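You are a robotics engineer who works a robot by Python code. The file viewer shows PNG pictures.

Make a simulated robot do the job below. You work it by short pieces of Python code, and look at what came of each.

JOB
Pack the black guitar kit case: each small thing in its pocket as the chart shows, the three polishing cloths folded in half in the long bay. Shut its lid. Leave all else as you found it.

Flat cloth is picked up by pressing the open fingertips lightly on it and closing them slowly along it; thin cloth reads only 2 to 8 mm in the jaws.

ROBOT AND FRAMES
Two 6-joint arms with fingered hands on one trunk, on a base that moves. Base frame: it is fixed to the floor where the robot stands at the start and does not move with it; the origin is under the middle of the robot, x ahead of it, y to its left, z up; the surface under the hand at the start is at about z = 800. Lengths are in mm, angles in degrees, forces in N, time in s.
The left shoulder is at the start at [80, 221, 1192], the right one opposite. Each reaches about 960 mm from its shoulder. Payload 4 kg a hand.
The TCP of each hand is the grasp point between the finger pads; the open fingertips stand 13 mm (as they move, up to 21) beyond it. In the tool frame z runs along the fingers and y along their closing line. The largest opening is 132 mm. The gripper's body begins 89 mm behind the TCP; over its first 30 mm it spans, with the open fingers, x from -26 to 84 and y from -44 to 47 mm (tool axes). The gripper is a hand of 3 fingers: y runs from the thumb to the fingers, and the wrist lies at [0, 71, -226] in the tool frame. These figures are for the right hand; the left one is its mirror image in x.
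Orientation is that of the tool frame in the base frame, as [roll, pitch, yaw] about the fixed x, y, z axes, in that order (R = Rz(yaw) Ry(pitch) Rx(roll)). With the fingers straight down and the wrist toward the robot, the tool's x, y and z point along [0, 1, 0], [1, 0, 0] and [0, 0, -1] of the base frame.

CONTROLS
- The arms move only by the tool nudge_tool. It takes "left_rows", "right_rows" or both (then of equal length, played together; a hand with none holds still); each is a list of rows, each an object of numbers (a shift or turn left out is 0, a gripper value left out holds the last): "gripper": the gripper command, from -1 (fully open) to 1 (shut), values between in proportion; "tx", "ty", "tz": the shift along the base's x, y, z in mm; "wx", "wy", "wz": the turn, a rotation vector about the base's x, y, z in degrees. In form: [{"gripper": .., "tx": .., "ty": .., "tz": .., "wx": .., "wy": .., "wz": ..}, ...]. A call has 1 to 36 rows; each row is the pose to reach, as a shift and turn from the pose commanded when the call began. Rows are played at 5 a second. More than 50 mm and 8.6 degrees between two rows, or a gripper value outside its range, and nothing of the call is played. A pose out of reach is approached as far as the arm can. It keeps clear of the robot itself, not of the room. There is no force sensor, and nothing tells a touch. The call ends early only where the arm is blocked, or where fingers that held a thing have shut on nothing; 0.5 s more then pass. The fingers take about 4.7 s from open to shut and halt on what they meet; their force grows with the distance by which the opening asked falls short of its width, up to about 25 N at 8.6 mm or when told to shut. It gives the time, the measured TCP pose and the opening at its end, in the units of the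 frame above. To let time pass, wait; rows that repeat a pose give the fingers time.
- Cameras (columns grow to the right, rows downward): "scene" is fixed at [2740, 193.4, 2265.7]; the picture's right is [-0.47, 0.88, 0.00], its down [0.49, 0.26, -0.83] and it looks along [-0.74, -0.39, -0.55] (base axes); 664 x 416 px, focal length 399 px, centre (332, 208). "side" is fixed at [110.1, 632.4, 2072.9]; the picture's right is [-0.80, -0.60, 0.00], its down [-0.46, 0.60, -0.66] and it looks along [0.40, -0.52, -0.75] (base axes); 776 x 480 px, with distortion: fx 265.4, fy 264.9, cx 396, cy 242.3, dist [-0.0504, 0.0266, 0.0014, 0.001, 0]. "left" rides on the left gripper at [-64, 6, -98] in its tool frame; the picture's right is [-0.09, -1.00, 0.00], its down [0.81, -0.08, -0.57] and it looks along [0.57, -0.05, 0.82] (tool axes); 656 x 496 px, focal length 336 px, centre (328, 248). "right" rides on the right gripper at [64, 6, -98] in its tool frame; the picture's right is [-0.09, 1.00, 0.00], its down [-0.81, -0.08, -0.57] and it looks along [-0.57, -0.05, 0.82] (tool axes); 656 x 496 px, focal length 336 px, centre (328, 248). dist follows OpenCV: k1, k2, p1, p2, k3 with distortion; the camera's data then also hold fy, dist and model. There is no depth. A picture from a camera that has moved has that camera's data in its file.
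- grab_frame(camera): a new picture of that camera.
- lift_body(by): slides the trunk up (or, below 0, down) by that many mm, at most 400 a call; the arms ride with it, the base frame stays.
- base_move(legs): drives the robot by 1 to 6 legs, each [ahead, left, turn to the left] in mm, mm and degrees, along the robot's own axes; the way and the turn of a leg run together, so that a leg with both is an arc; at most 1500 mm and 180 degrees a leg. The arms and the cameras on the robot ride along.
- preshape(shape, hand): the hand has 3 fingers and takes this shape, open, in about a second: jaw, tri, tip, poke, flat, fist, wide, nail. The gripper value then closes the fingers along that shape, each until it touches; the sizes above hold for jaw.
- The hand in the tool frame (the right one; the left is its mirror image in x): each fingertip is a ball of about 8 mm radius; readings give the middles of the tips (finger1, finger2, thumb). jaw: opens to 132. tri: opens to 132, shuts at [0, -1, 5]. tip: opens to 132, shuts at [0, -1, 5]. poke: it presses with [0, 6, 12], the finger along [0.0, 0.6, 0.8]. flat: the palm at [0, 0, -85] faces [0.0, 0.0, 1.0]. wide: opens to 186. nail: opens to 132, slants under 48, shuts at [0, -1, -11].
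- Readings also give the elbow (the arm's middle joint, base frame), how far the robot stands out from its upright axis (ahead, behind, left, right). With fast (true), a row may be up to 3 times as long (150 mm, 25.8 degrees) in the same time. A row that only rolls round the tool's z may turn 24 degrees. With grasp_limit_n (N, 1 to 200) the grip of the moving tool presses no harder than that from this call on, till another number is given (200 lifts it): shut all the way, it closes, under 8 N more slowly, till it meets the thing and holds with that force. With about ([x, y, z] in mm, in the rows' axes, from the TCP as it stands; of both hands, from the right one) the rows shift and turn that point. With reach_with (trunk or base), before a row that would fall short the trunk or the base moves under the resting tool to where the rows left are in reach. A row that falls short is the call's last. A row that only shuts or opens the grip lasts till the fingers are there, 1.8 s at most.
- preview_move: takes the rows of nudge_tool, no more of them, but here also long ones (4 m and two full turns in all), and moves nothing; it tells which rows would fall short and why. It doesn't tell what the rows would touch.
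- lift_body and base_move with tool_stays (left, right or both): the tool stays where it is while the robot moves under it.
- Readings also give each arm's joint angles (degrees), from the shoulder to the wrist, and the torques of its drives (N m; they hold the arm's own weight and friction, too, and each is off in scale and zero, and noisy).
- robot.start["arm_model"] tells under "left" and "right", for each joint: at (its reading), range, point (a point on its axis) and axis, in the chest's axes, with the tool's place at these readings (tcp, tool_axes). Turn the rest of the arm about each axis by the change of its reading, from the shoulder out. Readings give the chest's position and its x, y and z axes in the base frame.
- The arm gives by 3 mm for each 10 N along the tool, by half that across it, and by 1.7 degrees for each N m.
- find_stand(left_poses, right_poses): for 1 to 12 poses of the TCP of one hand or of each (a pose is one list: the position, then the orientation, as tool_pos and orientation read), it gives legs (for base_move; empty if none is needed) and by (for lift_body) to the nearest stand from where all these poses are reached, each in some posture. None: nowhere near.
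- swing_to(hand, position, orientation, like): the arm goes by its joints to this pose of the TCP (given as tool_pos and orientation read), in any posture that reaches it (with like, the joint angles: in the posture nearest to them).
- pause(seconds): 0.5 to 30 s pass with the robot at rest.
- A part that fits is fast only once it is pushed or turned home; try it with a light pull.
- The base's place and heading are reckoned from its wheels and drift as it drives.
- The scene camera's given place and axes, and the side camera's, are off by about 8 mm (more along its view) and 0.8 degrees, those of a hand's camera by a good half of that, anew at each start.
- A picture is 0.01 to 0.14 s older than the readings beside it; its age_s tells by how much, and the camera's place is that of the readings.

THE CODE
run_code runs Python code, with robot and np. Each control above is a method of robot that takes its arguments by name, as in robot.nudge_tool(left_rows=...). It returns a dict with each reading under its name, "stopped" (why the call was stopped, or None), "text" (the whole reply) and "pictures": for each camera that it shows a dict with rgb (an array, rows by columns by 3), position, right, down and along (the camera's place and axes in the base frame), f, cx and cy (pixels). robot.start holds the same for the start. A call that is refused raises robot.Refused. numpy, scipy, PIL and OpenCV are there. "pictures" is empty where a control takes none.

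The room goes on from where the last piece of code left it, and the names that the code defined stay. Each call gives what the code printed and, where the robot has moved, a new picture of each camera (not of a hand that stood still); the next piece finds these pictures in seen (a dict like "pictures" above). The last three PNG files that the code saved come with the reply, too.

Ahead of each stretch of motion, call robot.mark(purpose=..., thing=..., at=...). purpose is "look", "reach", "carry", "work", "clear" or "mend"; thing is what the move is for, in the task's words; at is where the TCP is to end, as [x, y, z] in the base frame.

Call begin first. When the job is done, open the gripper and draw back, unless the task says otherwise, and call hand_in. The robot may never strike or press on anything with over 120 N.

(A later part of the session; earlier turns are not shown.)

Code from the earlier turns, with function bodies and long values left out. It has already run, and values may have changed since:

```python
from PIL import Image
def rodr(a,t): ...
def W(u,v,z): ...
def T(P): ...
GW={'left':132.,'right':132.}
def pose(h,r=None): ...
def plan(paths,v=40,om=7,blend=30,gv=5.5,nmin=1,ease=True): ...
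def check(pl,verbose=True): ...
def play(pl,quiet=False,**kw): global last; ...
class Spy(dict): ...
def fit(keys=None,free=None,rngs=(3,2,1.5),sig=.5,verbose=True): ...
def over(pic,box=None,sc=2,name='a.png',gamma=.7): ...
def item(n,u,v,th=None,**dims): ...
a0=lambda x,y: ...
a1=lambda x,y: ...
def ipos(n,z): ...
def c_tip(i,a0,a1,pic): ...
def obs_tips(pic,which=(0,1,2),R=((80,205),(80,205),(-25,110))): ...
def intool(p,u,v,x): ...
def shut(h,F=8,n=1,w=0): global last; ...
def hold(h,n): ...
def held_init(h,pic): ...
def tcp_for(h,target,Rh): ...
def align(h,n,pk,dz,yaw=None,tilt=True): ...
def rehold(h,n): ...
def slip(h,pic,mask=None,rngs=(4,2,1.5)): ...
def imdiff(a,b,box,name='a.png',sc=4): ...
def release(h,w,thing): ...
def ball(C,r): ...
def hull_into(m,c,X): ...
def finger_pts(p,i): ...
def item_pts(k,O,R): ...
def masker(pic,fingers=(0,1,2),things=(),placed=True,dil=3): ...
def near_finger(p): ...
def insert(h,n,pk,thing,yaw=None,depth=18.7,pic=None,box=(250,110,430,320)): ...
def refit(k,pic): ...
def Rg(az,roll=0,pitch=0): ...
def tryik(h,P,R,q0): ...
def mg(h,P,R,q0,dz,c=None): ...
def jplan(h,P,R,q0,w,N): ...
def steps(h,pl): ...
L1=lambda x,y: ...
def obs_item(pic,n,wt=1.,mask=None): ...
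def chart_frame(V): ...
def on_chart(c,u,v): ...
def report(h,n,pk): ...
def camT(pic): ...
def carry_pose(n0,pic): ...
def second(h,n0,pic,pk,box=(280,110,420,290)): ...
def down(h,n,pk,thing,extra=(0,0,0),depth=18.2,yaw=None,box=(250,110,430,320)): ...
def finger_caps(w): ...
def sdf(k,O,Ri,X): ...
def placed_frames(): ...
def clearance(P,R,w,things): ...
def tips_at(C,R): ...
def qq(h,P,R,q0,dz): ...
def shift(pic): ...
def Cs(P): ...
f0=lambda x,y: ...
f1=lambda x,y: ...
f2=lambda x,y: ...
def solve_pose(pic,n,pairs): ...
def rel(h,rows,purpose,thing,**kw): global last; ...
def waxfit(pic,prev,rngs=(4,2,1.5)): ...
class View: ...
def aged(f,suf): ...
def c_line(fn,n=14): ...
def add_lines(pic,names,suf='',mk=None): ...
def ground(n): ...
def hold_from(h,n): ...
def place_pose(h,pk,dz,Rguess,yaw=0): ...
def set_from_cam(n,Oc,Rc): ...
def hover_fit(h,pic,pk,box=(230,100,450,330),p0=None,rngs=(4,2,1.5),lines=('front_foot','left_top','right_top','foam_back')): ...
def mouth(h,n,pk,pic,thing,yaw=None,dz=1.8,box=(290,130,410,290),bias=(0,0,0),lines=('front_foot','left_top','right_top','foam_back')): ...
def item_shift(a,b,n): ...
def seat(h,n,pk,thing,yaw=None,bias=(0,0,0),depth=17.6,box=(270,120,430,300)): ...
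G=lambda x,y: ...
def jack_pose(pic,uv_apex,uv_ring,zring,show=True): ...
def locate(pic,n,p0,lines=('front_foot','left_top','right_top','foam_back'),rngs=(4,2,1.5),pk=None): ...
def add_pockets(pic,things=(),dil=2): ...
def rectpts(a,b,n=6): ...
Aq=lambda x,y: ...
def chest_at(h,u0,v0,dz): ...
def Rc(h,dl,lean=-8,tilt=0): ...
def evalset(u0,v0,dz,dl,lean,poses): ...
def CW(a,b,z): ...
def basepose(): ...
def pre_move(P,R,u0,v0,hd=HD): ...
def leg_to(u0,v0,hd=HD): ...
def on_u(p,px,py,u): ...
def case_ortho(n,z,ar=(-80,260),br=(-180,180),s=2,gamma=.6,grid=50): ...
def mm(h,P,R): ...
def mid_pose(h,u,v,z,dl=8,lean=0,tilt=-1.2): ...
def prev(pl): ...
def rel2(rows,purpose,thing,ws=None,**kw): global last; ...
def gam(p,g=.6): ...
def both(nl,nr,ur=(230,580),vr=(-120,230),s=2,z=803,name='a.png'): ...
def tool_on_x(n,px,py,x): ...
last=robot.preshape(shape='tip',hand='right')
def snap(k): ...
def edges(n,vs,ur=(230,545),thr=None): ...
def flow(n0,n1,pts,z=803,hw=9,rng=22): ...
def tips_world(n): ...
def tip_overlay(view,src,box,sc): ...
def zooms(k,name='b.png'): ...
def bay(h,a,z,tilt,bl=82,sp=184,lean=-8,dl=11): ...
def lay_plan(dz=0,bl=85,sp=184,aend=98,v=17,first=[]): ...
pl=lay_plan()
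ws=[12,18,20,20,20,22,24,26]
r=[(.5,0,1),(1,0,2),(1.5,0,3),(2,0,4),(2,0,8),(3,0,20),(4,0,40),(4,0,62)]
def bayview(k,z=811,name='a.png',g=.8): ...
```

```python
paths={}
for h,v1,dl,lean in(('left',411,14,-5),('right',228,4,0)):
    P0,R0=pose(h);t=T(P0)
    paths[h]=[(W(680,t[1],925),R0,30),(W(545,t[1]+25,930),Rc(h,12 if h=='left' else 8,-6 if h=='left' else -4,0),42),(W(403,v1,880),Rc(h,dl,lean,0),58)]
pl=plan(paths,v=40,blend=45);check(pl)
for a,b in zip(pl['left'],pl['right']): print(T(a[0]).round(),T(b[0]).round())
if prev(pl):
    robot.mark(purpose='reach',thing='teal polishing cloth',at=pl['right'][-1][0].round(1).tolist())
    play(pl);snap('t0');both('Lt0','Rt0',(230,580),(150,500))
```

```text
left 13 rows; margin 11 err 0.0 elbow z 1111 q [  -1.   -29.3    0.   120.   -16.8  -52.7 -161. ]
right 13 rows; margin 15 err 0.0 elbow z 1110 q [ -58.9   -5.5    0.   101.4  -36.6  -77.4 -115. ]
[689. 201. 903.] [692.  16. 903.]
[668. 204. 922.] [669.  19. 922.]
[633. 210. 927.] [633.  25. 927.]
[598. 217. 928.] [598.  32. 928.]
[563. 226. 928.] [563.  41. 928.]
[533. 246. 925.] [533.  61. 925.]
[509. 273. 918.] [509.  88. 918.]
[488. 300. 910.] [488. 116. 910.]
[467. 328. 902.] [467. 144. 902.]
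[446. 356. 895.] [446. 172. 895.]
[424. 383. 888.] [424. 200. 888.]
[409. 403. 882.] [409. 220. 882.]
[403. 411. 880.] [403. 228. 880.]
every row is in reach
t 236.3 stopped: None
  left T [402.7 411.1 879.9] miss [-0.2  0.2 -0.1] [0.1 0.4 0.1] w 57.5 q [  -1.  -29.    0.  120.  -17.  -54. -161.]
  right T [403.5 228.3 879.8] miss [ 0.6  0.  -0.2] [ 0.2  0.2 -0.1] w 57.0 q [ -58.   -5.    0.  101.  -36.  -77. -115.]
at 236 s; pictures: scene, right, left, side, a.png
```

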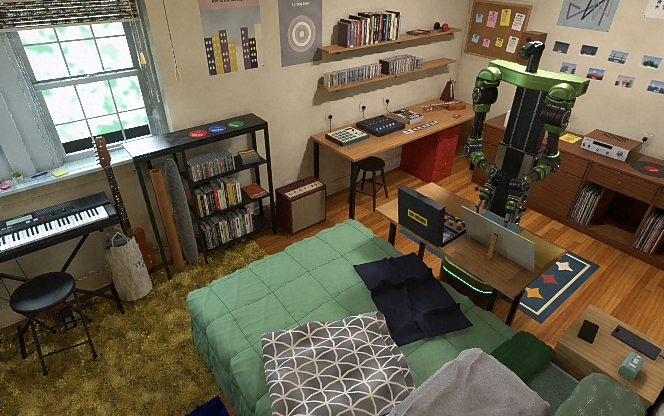

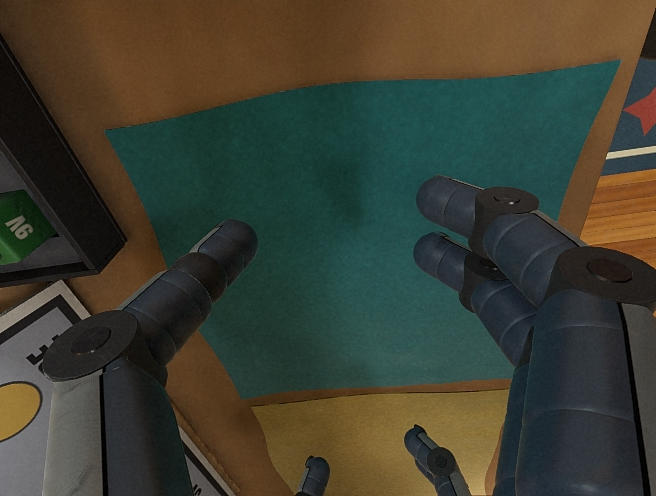

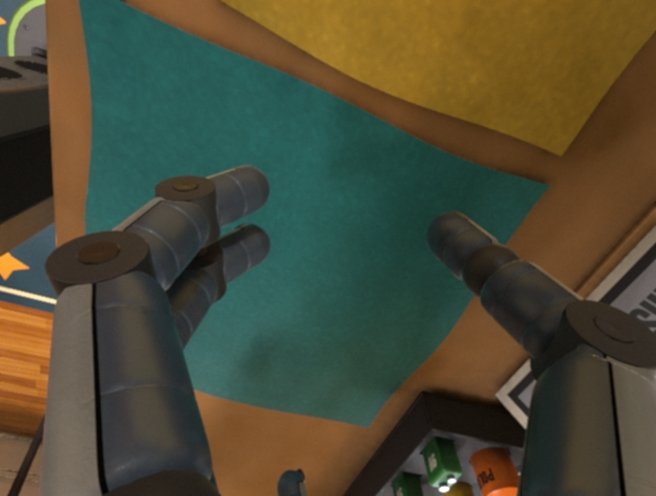

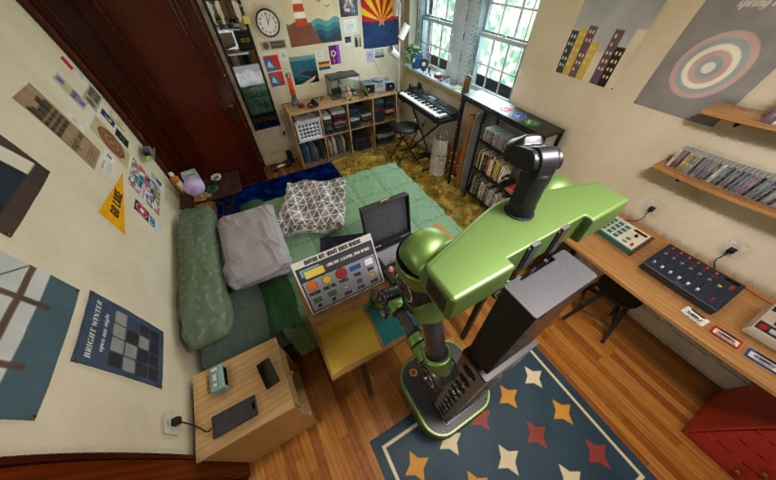

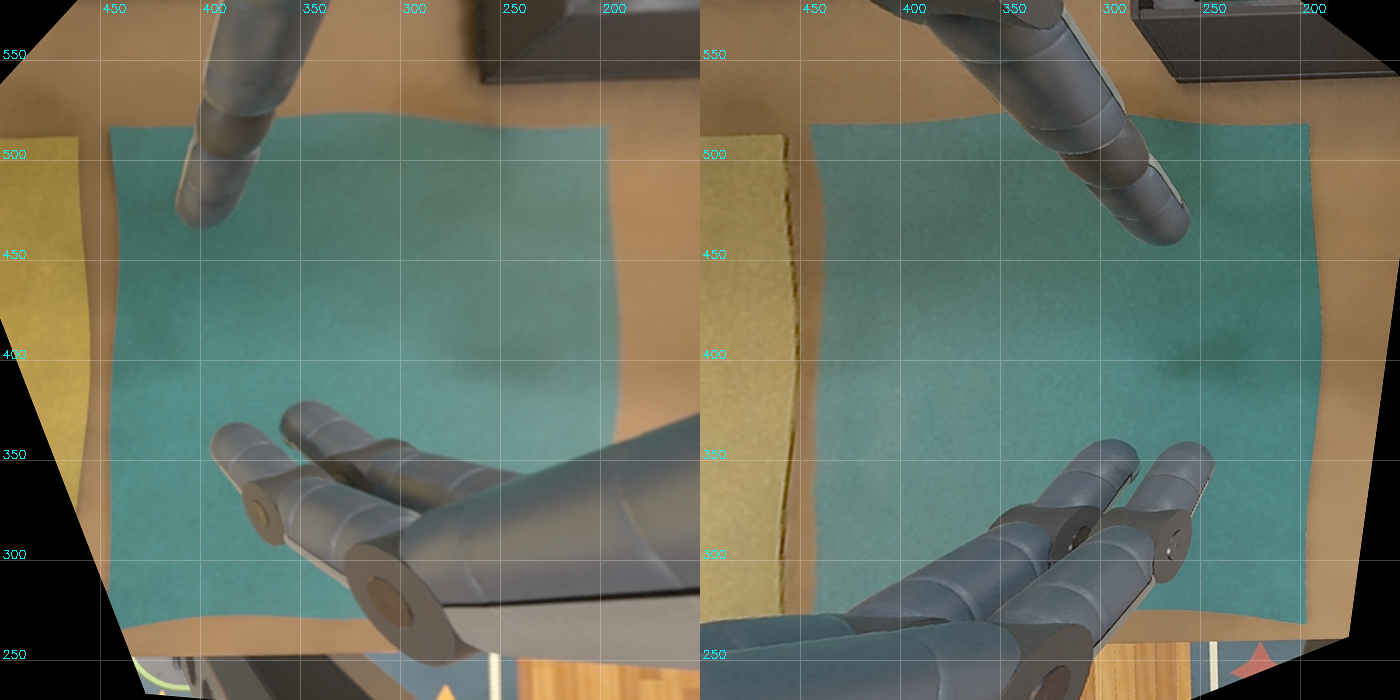

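```python
def touch(tg,thing,w=58):
    paths={};fin={}
    for h,(u,v,z,dl,lean,t) in tg.items():
        P1,R1=mid_pose(h,u,v,z,dl,lean,t);fin[h]=(P1,R1)
        paths[h]=[(P1+[0,0,25],R1,w),(P1+[0,0,7],R1,w)]
    pl=plan(paths,v=30,ease=False,nmin=3)
    for h in tg:
        for dz in(3,1,0): pl[h].append((fin[h][0]+[0,0,dz],fin[h][1],w))
    assert check(pl) and prev(pl)
    robot.mark(purpose='reach',thing=thing,at=pl['right'][-1][0].round(1).tolist());play(pl)
    for h in tg: print(h,last[h+'_fingertips'],last[h+'_joint torques'])
touch({'left':(396,412,814.0,13,-2.5,-.5),'right':(396.5,227,814.4,4,0,-.7)},'teal polishing cloth')
snap('t1')
```

```text
left 6 rows; margin 7 err 0.0 elbow z 1140 q [   2.4  -28.2    0.   108.3  -13.2  -41.4 -163.5]
right 6 rows; margin 40 err 0.0 elbow z 1110 q [ -58.8   -4.8    0.    89.9  -37.7  -69.1 -108.3]
every row is in reach
t 237.7 stopped: None
  left T [395.6 411.7 815.1] miss [-0.4 -0.1  1.1] [ 0.1 -0.2 -0. ] w 57.5 q [   2.  -28.    0.  108.  -14.  -41. -163.]
  right T [396.4 227.2 815.6] miss [-0.   0.2  1.2] [-0.1 -0.5 -0.2] w 57.2 q [ -59.   -5.    0.   90.  -38.  -69. -108.]
left [[-12.2, 36.5, 5.0], [12.1, 37.1, 4.4], [-0.2, -38.6, 3.6]] [-1.03, 0.83, -0.25, 6.71, 0.47, 0.13, 0.4]
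right [[12.0, 35.9, 5.3], [-11.4, 36.3, 5.1], [0.0, -38.0, 4.2]] [2.22, 4.88, 0.94, 7.94, -0.46, 0.16, -0.21]
at 238 s; pictures: scene, right, left, side
```

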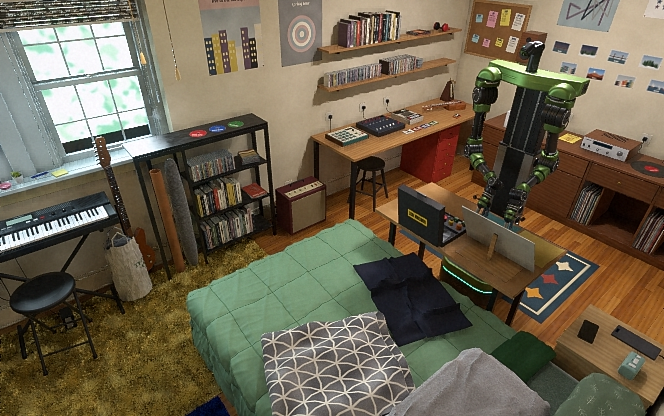

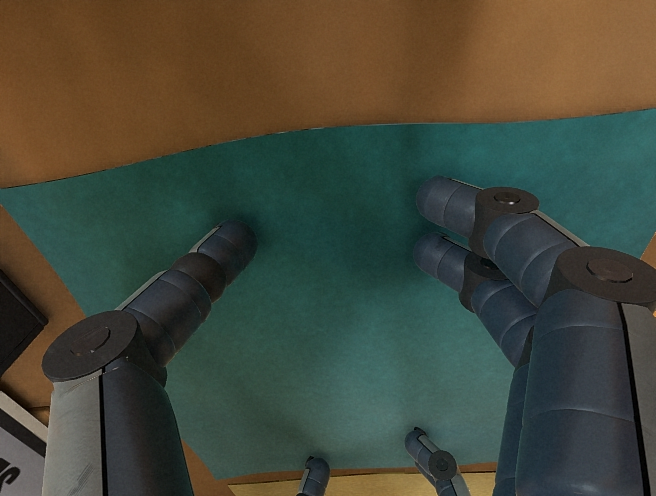

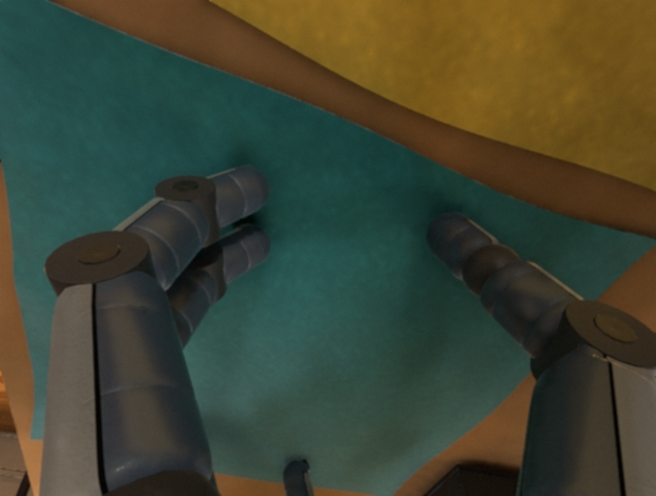

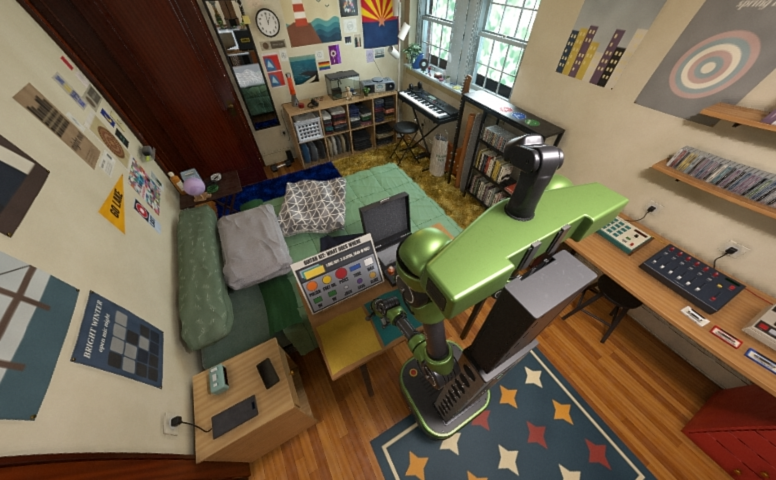

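```python
ws=[54,50,46,42,38,35]
def back(h,ds,dz):
    y=T(pose(h)[1][:,1]);y[2]=0;y/=np.linalg.norm(y)
    return [(y[0]*d,y[1]*d,z) for d,z in zip(ds,np.broadcast_to(dz,len(ds)))]
rel2({h:back(h,[2.5,5,7.5,10,12.5,14],.3) for h in('left','right')},'reach','teal polishing cloth',ws=ws)
snap('t2');both('Lt2','Rt2',(230,580),(150,500));zooms('t2')
print(edges('Lt2',[435,412,390]));print(edges('Rt2',[205,227,250]))
```

```text
t 239.7 stopped in row 6 (left hand): the held thing left the tool; the commanded pose is now the measured one
left moved [-13.1  -3.8  -0.1] T [382.5 408.  815. ] w 34.2 [[-11.3, 25.2, 4.3], [11.7, 24.5, 4.4], [-0.4, -25.4, 4.0]] [-0.82, 0.3, -0.26, 7.04, 0.04, 0.15, 0.22]
right moved [-14.    0.1  -0.2] T [382.4 227.3 815.4] w 35.5 [[11.8, 24.3, 4.4], [-12.8, 23.4, 5.1], [0.2, -25.8, 4.7]] [2.29, 4.85, 1.23, 9.06, -0.66, -0.22, -0.28]
[(435, [268.0], []), (412, [271.5], [514.5]), (390, [273.0], [491.5])]
[(205, [], []), (227, [271.5], [514.5]), (250, [273.5, 538.5], [515.5])]
at 240 s; pictures: scene, right, left, side, a.png, b.png
```

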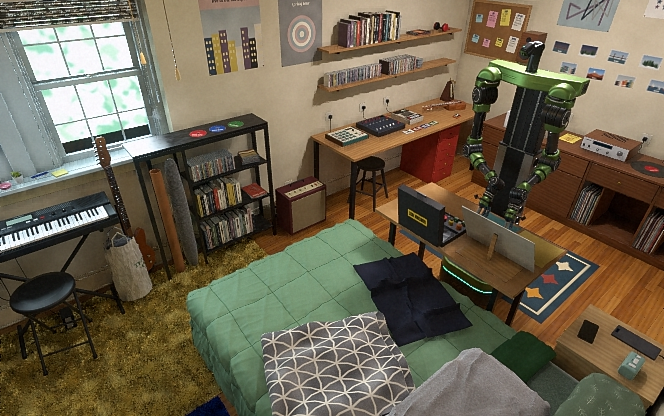

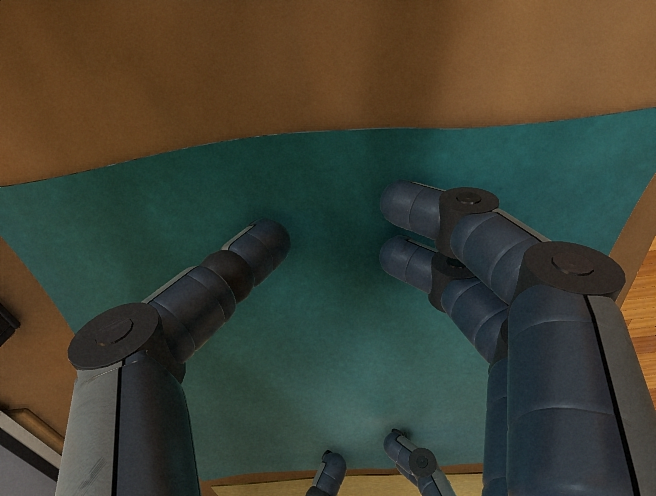

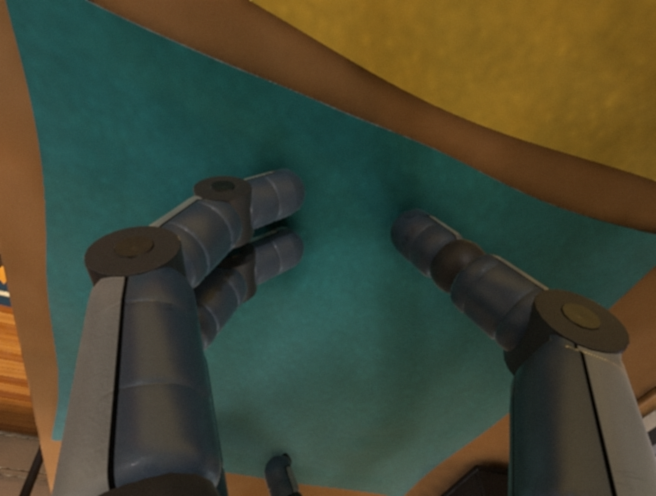

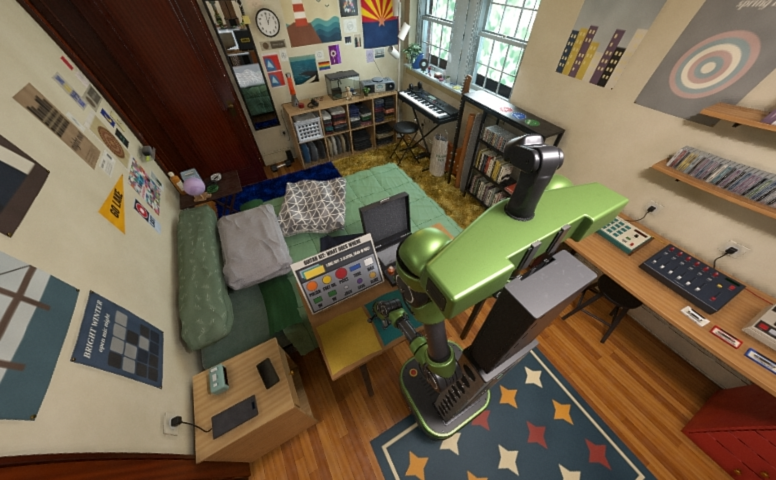

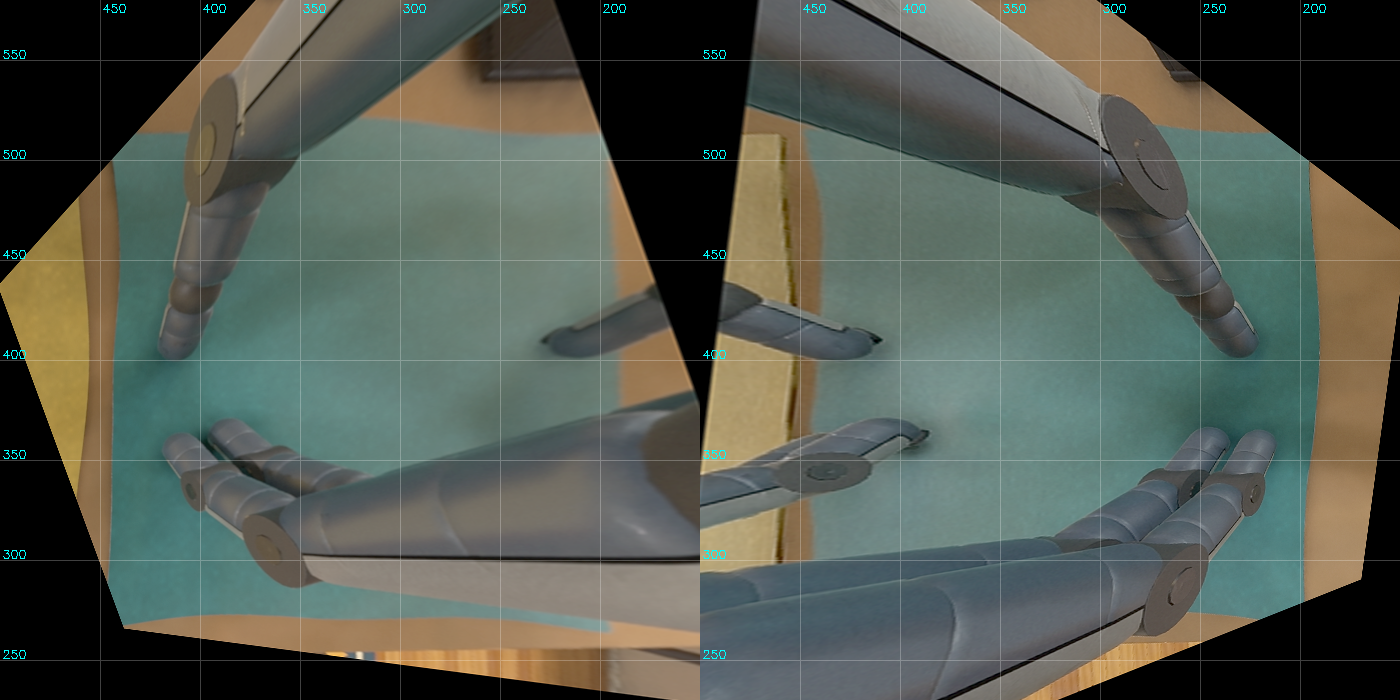

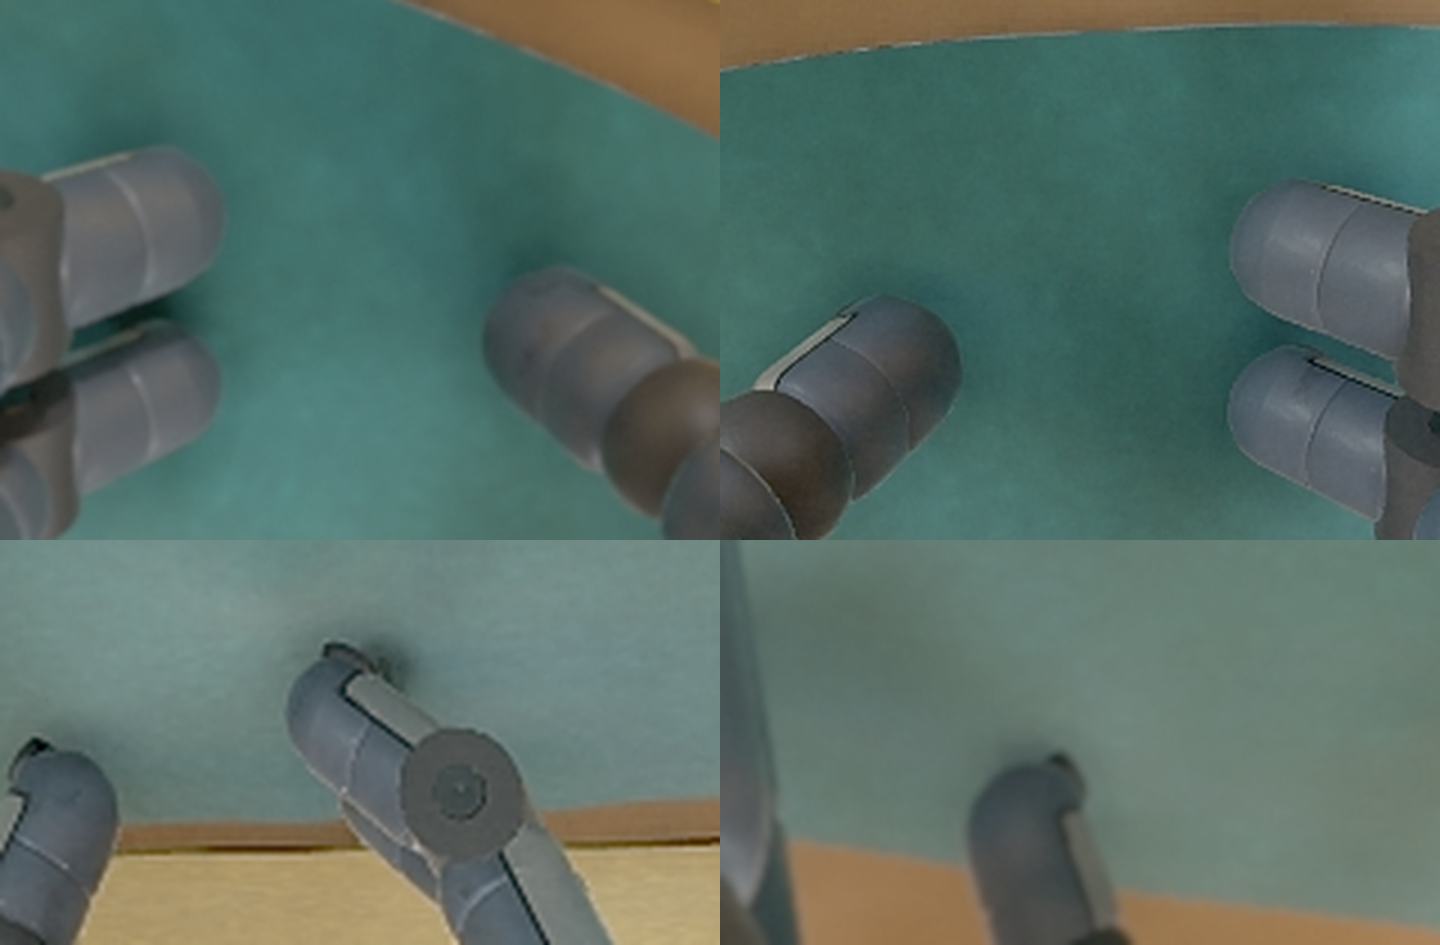

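```python
tg={'left':(369,408,813.7,13,-2.5,-.8),'right':(368.5,228,814.3,4,0,-1.0)}
pl={h:[] for h in tg}
for h,(u,v,z,dl,lean,t) in tg.items():
    P0,R0=pose(h);P1,R1=mid_pose(h,u,v,z,dl,lean,t);w0=GW[h]
    dzs=[6,7,7,7,7,7,7,7,7,7,6,4,2,.7,0]
    for i,dz in enumerate(dzs):
        s=np.clip(i/9,0,1);P=P0+(P1-P0)*s;P[2]=P1[2]+dz
        pl[h].append((P,R1,w0+(92-w0)*np.clip(i/10,0,1)))
assert check(pl)
robot.mark(purpose='mend',thing='teal polishing cloth',at=pl['right'][-1][0].round(1).tolist())
play(pl)
for h in('left','right'): print(h,last[h+'_fingertips'],last[h+'_joint torques'])
snap('t3')
print(edges('Lt3',[435,412,390]));print(edges('Rt3',[205,227,250]))
```

```text
left 15 rows; margin 10 err 0.0 elbow z 1146 q [   1.7  -31.9    0.   110.3  -14.4  -40.1 -161.8]
right 15 rows; margin 42 err 0.0 elbow z 1110 q [ -62.9   -6.5    0.    91.6  -38.3  -71.6 -105. ]
t 243.0 stopped: None
  left T [369.5 407.8 814.7] miss [ 0.4 -0.3  1. ] [0.1 0.1 0.1] w 91.8 q [   2.  -32.    0.  110.  -14.  -41. -162.]
  right T [368.8 227.6 815.2] miss [ 0.1 -0.5  0.9] [ 0.1 -0.  -0.2] w 92.0 q [ -63.   -6.    0.   92.  -38.  -72. -105.]
left [[-12.1, 54.3, 5.8], [12.1, 53.5, 4.8], [-0.5, -55.4, 4.7]] [-1.47, 0.17, -0.42, 7.12, 0.04, 0.19, 0.3]
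right [[12.4, 53.9, 5.6], [-12.0, 54.4, 6.1], [0.0, -54.7, 3.9]] [1.82, 4.18, 1.15, 8.09, -0.87, 0.08, -0.18]
[(435, [268.0], [252.5]), (412, [271.0, 485.5], [252.0, 482.0, 514.0]), (390, [273.0, 539.5], [252.5, 510.0, 541.5])]
[(205, [268.0], []), (227, [271.5], []), (250, [258.5], [515.5])]
at 243 s; pictures: scene, right, left, side
```

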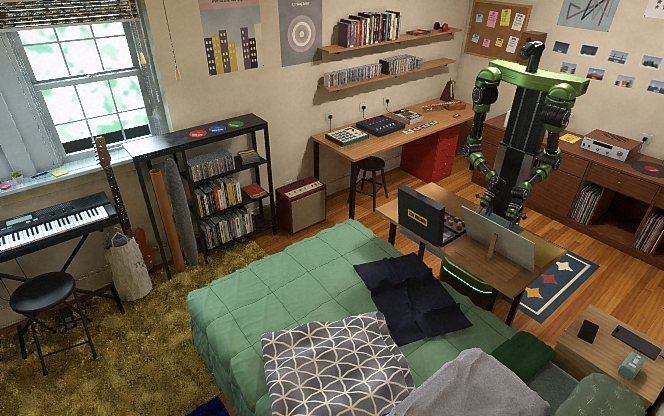

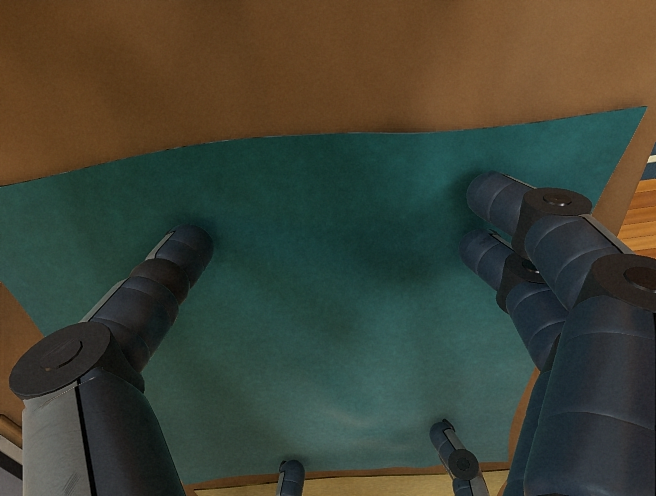

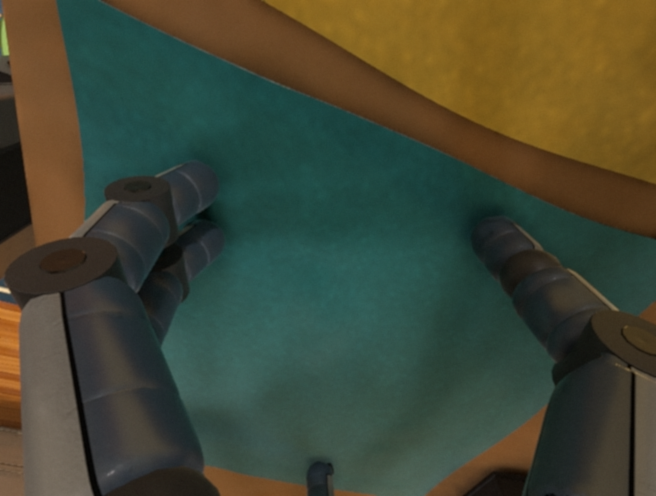

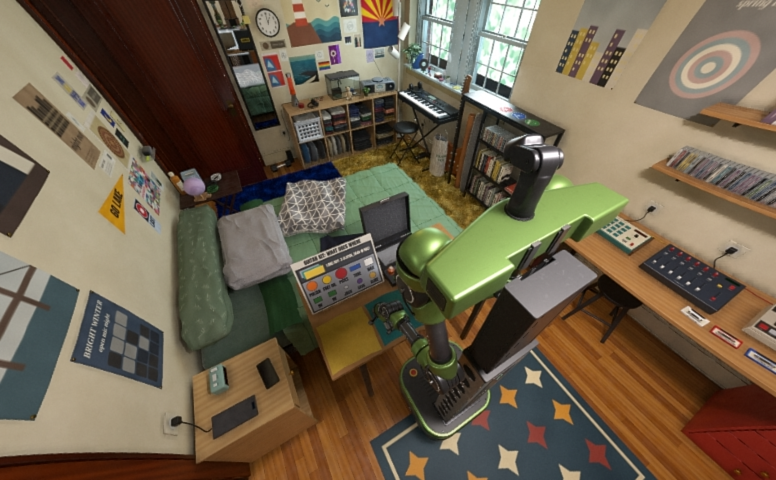

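```python
ws=[88,84,80,76,72,68]
rel2({h:back(h,[2.3,4.7,7,9.3,11.7,14],0) for h in('left','right')},'reach','teal polishing cloth',ws=ws)
snap('t4');both('Lt4','Rt4',(230,580),(150,500))
print(edges('Lt4',[435,412,390]));print(edges('Rt4',[205,227,250]))
```

```text
t 244.8 None
left moved [-14.3  -3.6   0. ] T [355.2 404.2 814.7] w 68.5 [[-11.9, 42.8, 4.7], [12.2, 41.8, 5.8], [0.4, -43.7, 4.8]] [-1.14, -0.75, -0.3, 7.33, 0.04, 0.07, 0.24]
right moved [-13.2   0.8   0.3] T [355.6 228.4 815.5] w 69.8 [[12.4, 40.6, 4.6], [-11.9, 42.1, 4.6], [-0.9, -44.9, 4.7]] [0.54, 3.38, 0.99, 7.47, -0.01, 0.08, -0.13]
[(435, [268.0, 429.0], [252.0, 393.0]), (412, [272.5], [252.0, 490.0]), (390, [275.0], [252.5, 481.5])]
[(205, [257.0, 261.5], [260.0]), (227, [266.0, 286.5, 289.0], [284.5, 287.5, 492.0]), (250, [255.5], [494.5])]
at 245 s; pictures: scene, right, left, side, a.png
```

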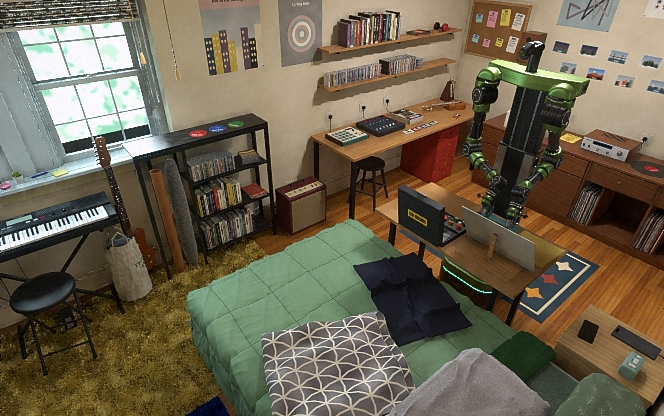

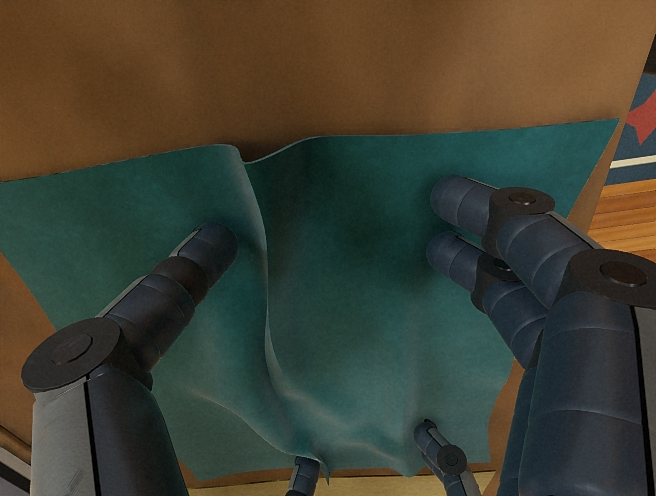

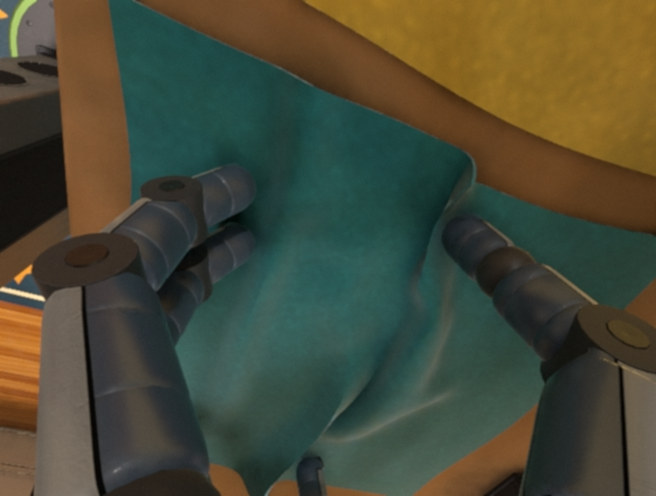

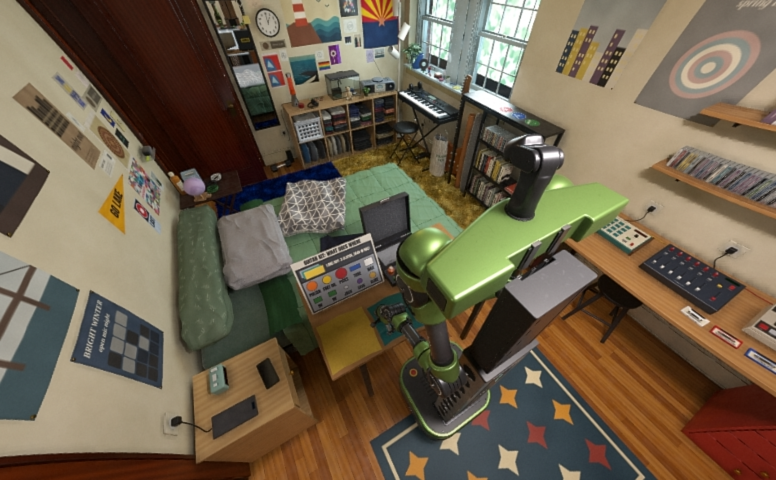

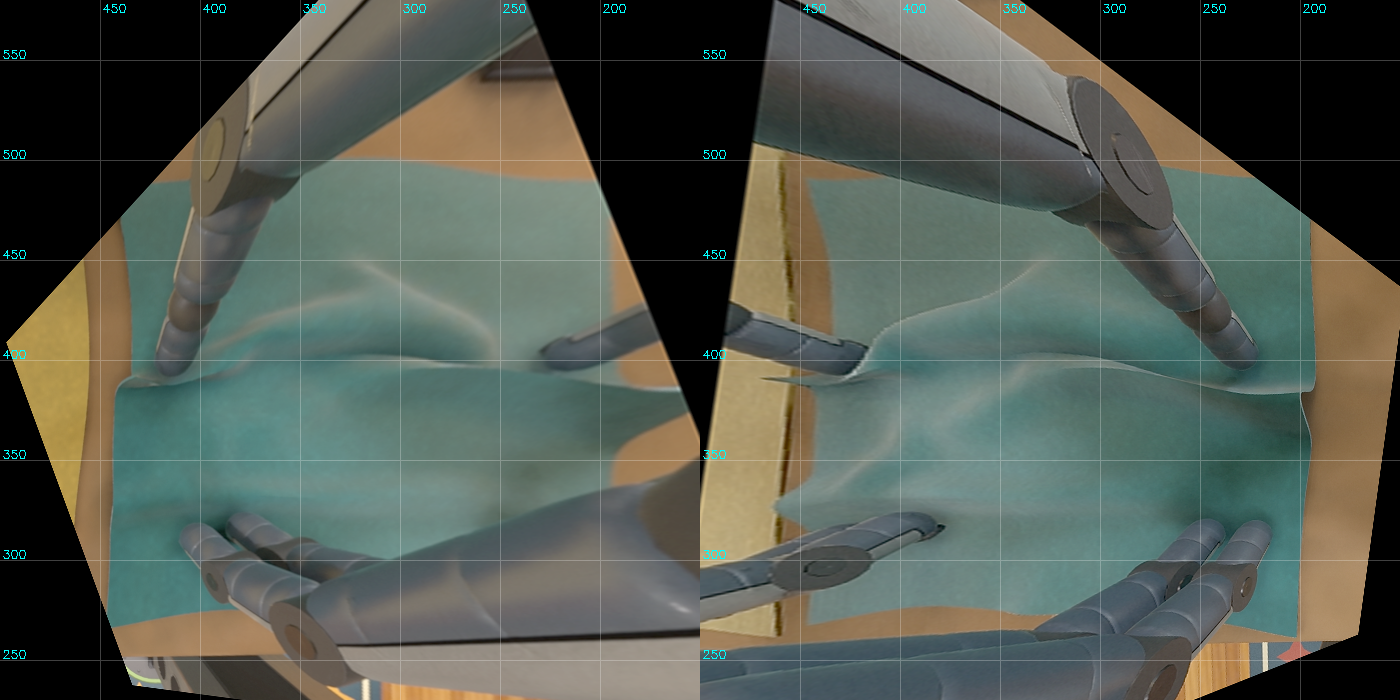

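```python
def pinch_ridge(tg,thing,tilt_add=-2.7,press=.8):
    """tg: hand -> final u of the pinch; thumb stays on the cloth, fingers pass just over it"""
    global last
    rows={}
    wmax=max(last[h+'_gripper_width'] for h in tg);n=int(np.ceil((wmax-13)/5.2))
    for h,uc in tg.items():
        P0,R0=pose(h);w0=last[h+'_gripper_width'];y=R0[:,1].copy();y[2]=0;y/=np.linalg.norm(y)
        R1=R0@rodr([1,0,0],np.radians(tilt_add))
        if (R1[:,1][2]<R0[:,1][2]): R1=R0@rodr([1,0,0],np.radians(-tilt_add))   # fingers' side goes up
        d=(uc-T(P0)[0])/T(y)[0];rows[h]=[]
        ws=list(np.linspace(w0,13,n+1)[1:])+[7.5,2,-3,-5,-5]
        for w in ws:
            s=(w0-w)/(w0+5);P=P0+y*d*s
            rows[h].append((P+[0,0,(w/2+8)*np.sin(np.radians(abs(tilt_add)))],R1,w if w>12 else 0))
    assert check(rows)
    robot.mark(purpose='reach',thing=thing,at=rows['right'][-1][0].round(1).tolist())
    # rows are shifts from the commanded pose, which lies a little under the measured one
    play(rows,grasp_limit_n=10)
    for h in tg: print(h,last[h+'_fingertips'],last[h+'_joint torques'])
pinch_ridge({'left':376,'right':373},'teal polishing cloth')
snap('t5');both('Lt5','Rt5',(230,580),(150,500));zooms('t5')
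print(edges('Lt5',[435,412,390]));print(edges('Rt5',[205,227,250]))
```

```text
left 16 rows; margin 7 err 0.0 elbow z 1143 q [   2.7  -29.4    0.   109.8  -11.9  -44.6 -164.7]
right 16 rows; margin 42 err 0.0 elbow z 1109 q [ -60.7   -5.6    0.    91.6  -35.2  -71.7 -108. ]
t 248.6 stopped: None
  left T [375.  409.3 815.1] miss [-1.1 -0.   0.1] [-0.2  0.  -0.2] w 11.0 q [   3.  -30.    0.  110.  -12.  -44. -165.]
  right T [372.5 227.7 817. ] miss [-0.5  0.2  1.2] [ 0.1 -0.   0. ] w 0.0 q [ -61.   -6.    0.   92.  -35.  -72. -108.]
left [[-12.3, 9.2, 2.7], [12.0, 11.0, 4.2], [-0.2, -9.1, 1.4]] [-0.94, 1.73, -0.25, 7.04, -0.01, 0.45, 0.27]
right [[12.3, 6.7, 7.3], [-11.8, 4.9, 7.5], [0.8, -9.9, 5.7]] [1.95, 2.97, 1.07, 6.31, -0.56, 0.0, -0.17]
[(435, [319.5, 433.0], [378.0, 467.5]), (412, [319.0, 407.0, 408.0, 409.0], [252.5, 406.0, 407.5, 408.5, 469.5]), (390, [313.5, 496.0], [253.0, 470.0, 500.5])]
[(205, [358.0], [469.5]), (227, [273.5], [471.0]), (250, [275.5], [474.0])]
at 249 s; pictures: scene, right, left, side, a.png, b.png
```

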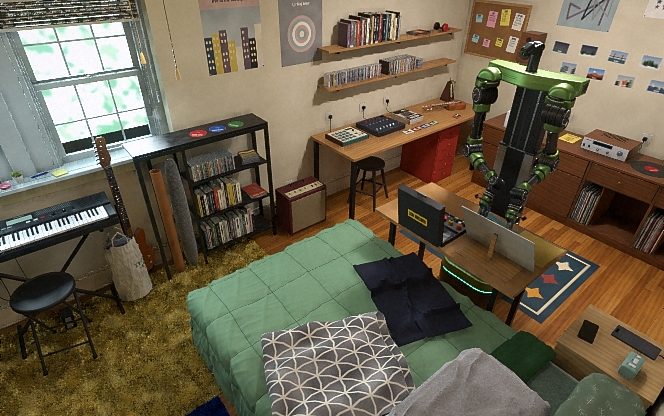

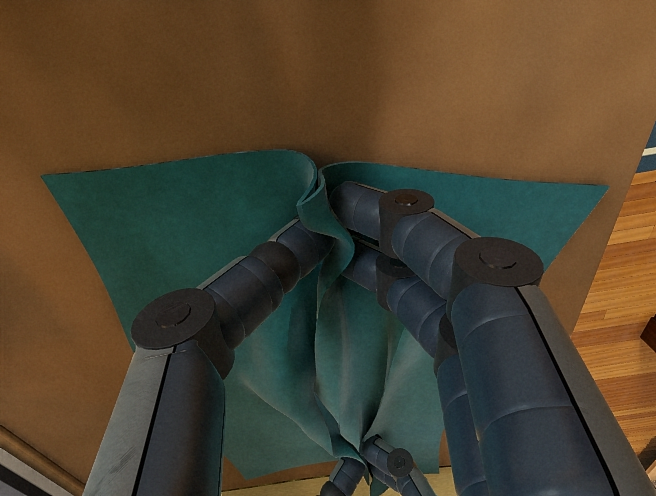

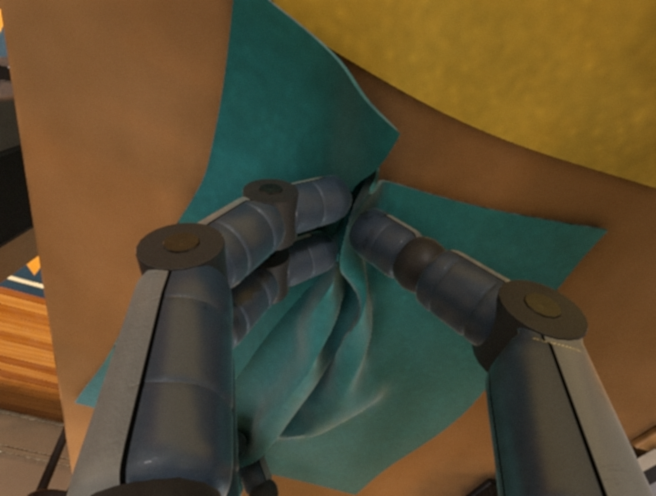

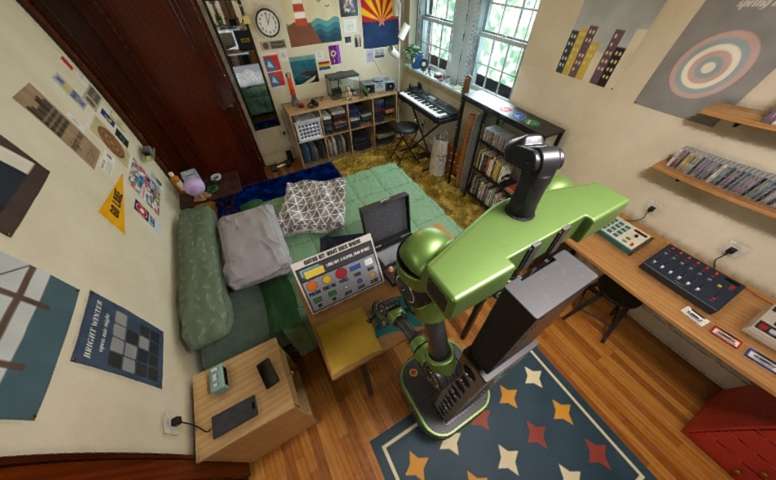

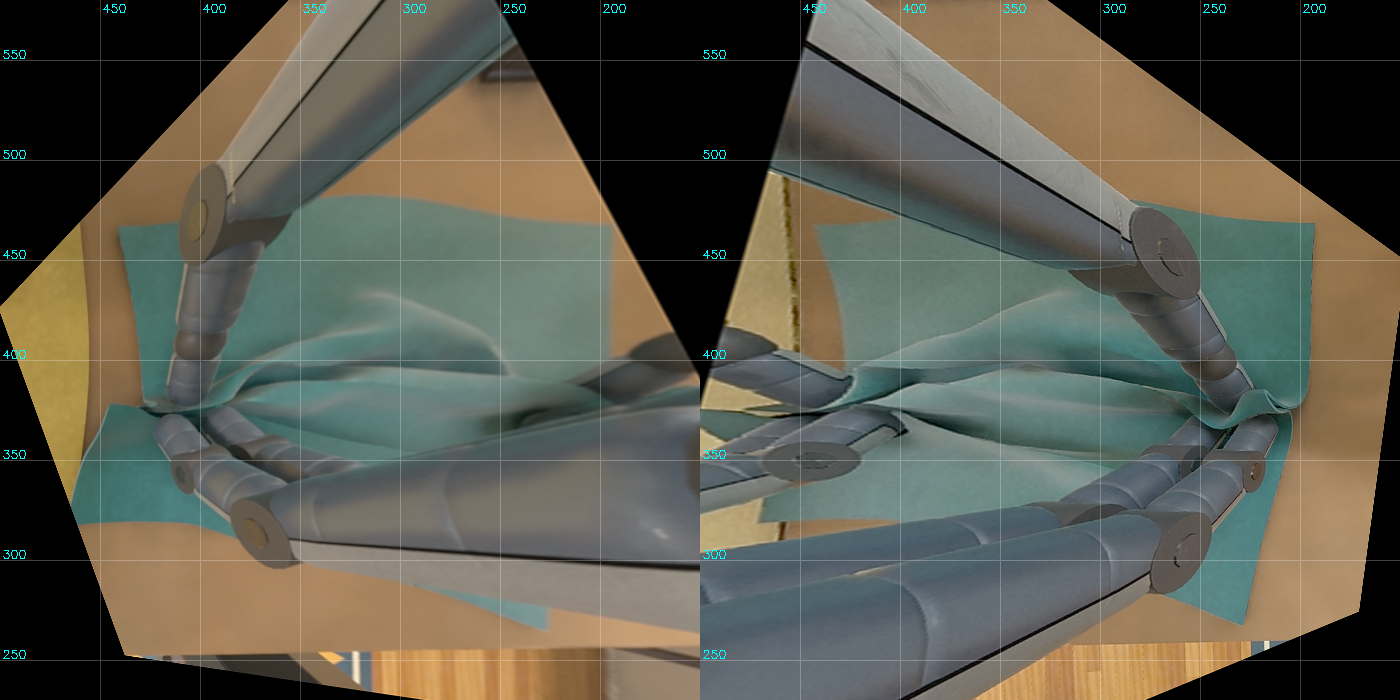

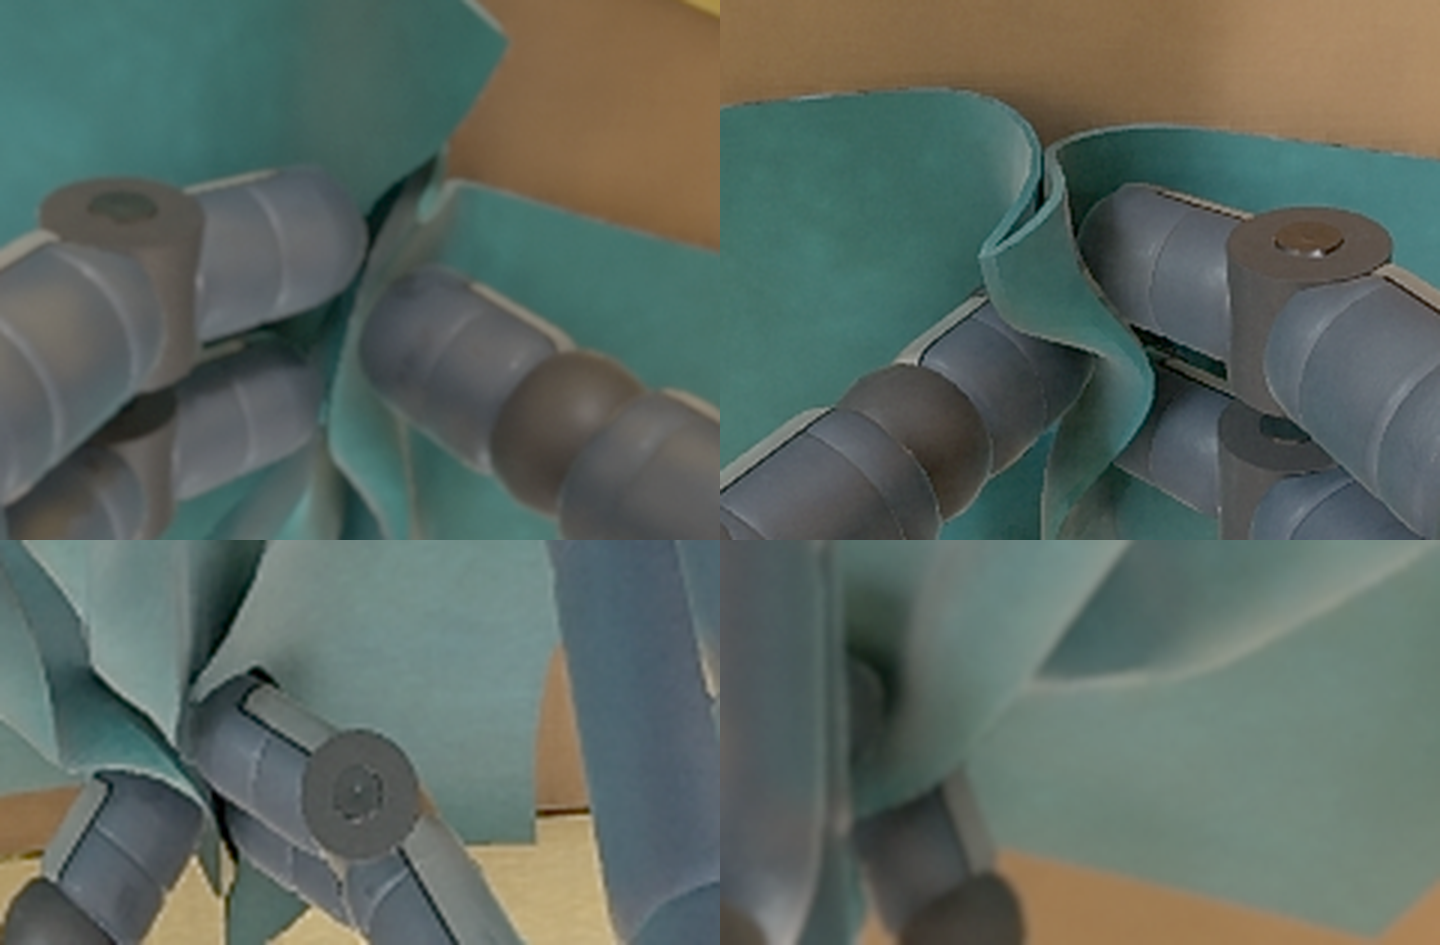

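```python
h='left';P0,R0=pose(h);pl={h:[]}
y=R0[:,1].copy();y[2]=0;y/=np.linalg.norm(y)
th0=P0-y*9
for w in [15,20,25,30,35,40,45,50,54]:
    s=min(1,(w-10)/15);R1=Rc(h,13,-2.5,-3.5+3.8*s);P=th0+y*(w/2+8);P[2]=815.1-.9*s
    pl[h].append((P,R1,w))
assert check(pl)
robot.mark(purpose='mend',thing='teal polishing cloth',at=pl[h][-1][0].round(1).tolist());play(pl)
print(last['left_fingertips'],last['right_fingertips'],last['right_gripper_width'])
snap('t6');both('Lt6','Rt6',(230,580),(150,500));zooms('t6')
print(edges('Lt6',[435,412,390]));print(edges('Rt6',[205,227,250]))
```

```text
left 9 rows; margin 10 err 0.0 elbow z 1148 q [   0.   -35.3    0.   111.6  -16.9  -37.7 -158. ]
t 251.0 stopped: None
  left T [350.6 402.5 814.8] miss [ 0.6 -0.4  0.6] [0.1 0.2 0.1] w 54.5 q [   0.  -35.    0.  112.  -17.  -38. -158.]
[[-11.7, 34.9, 5.2], [11.9, 34.8, 4.2], [-0.4, -36.5, 3.5]] [[11.6, 4.4, 5.9], [-12.5, 3.9, 5.9], [-0.2, -9.3, 4.3]] 0.0
[(435, [292.5, 337.0, 429.5], [251.5, 336.0, 378.5, 470.5]), (412, [289.0], [251.5, 471.5]), (390, [283.5], [252.0, 466.5])]
[(205, [359.0], [470.0]), (227, [270.5], [471.0]), (250, [277.5], [474.5])]
at 251 s; pictures: scene, left, side, a.png, b.png
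```

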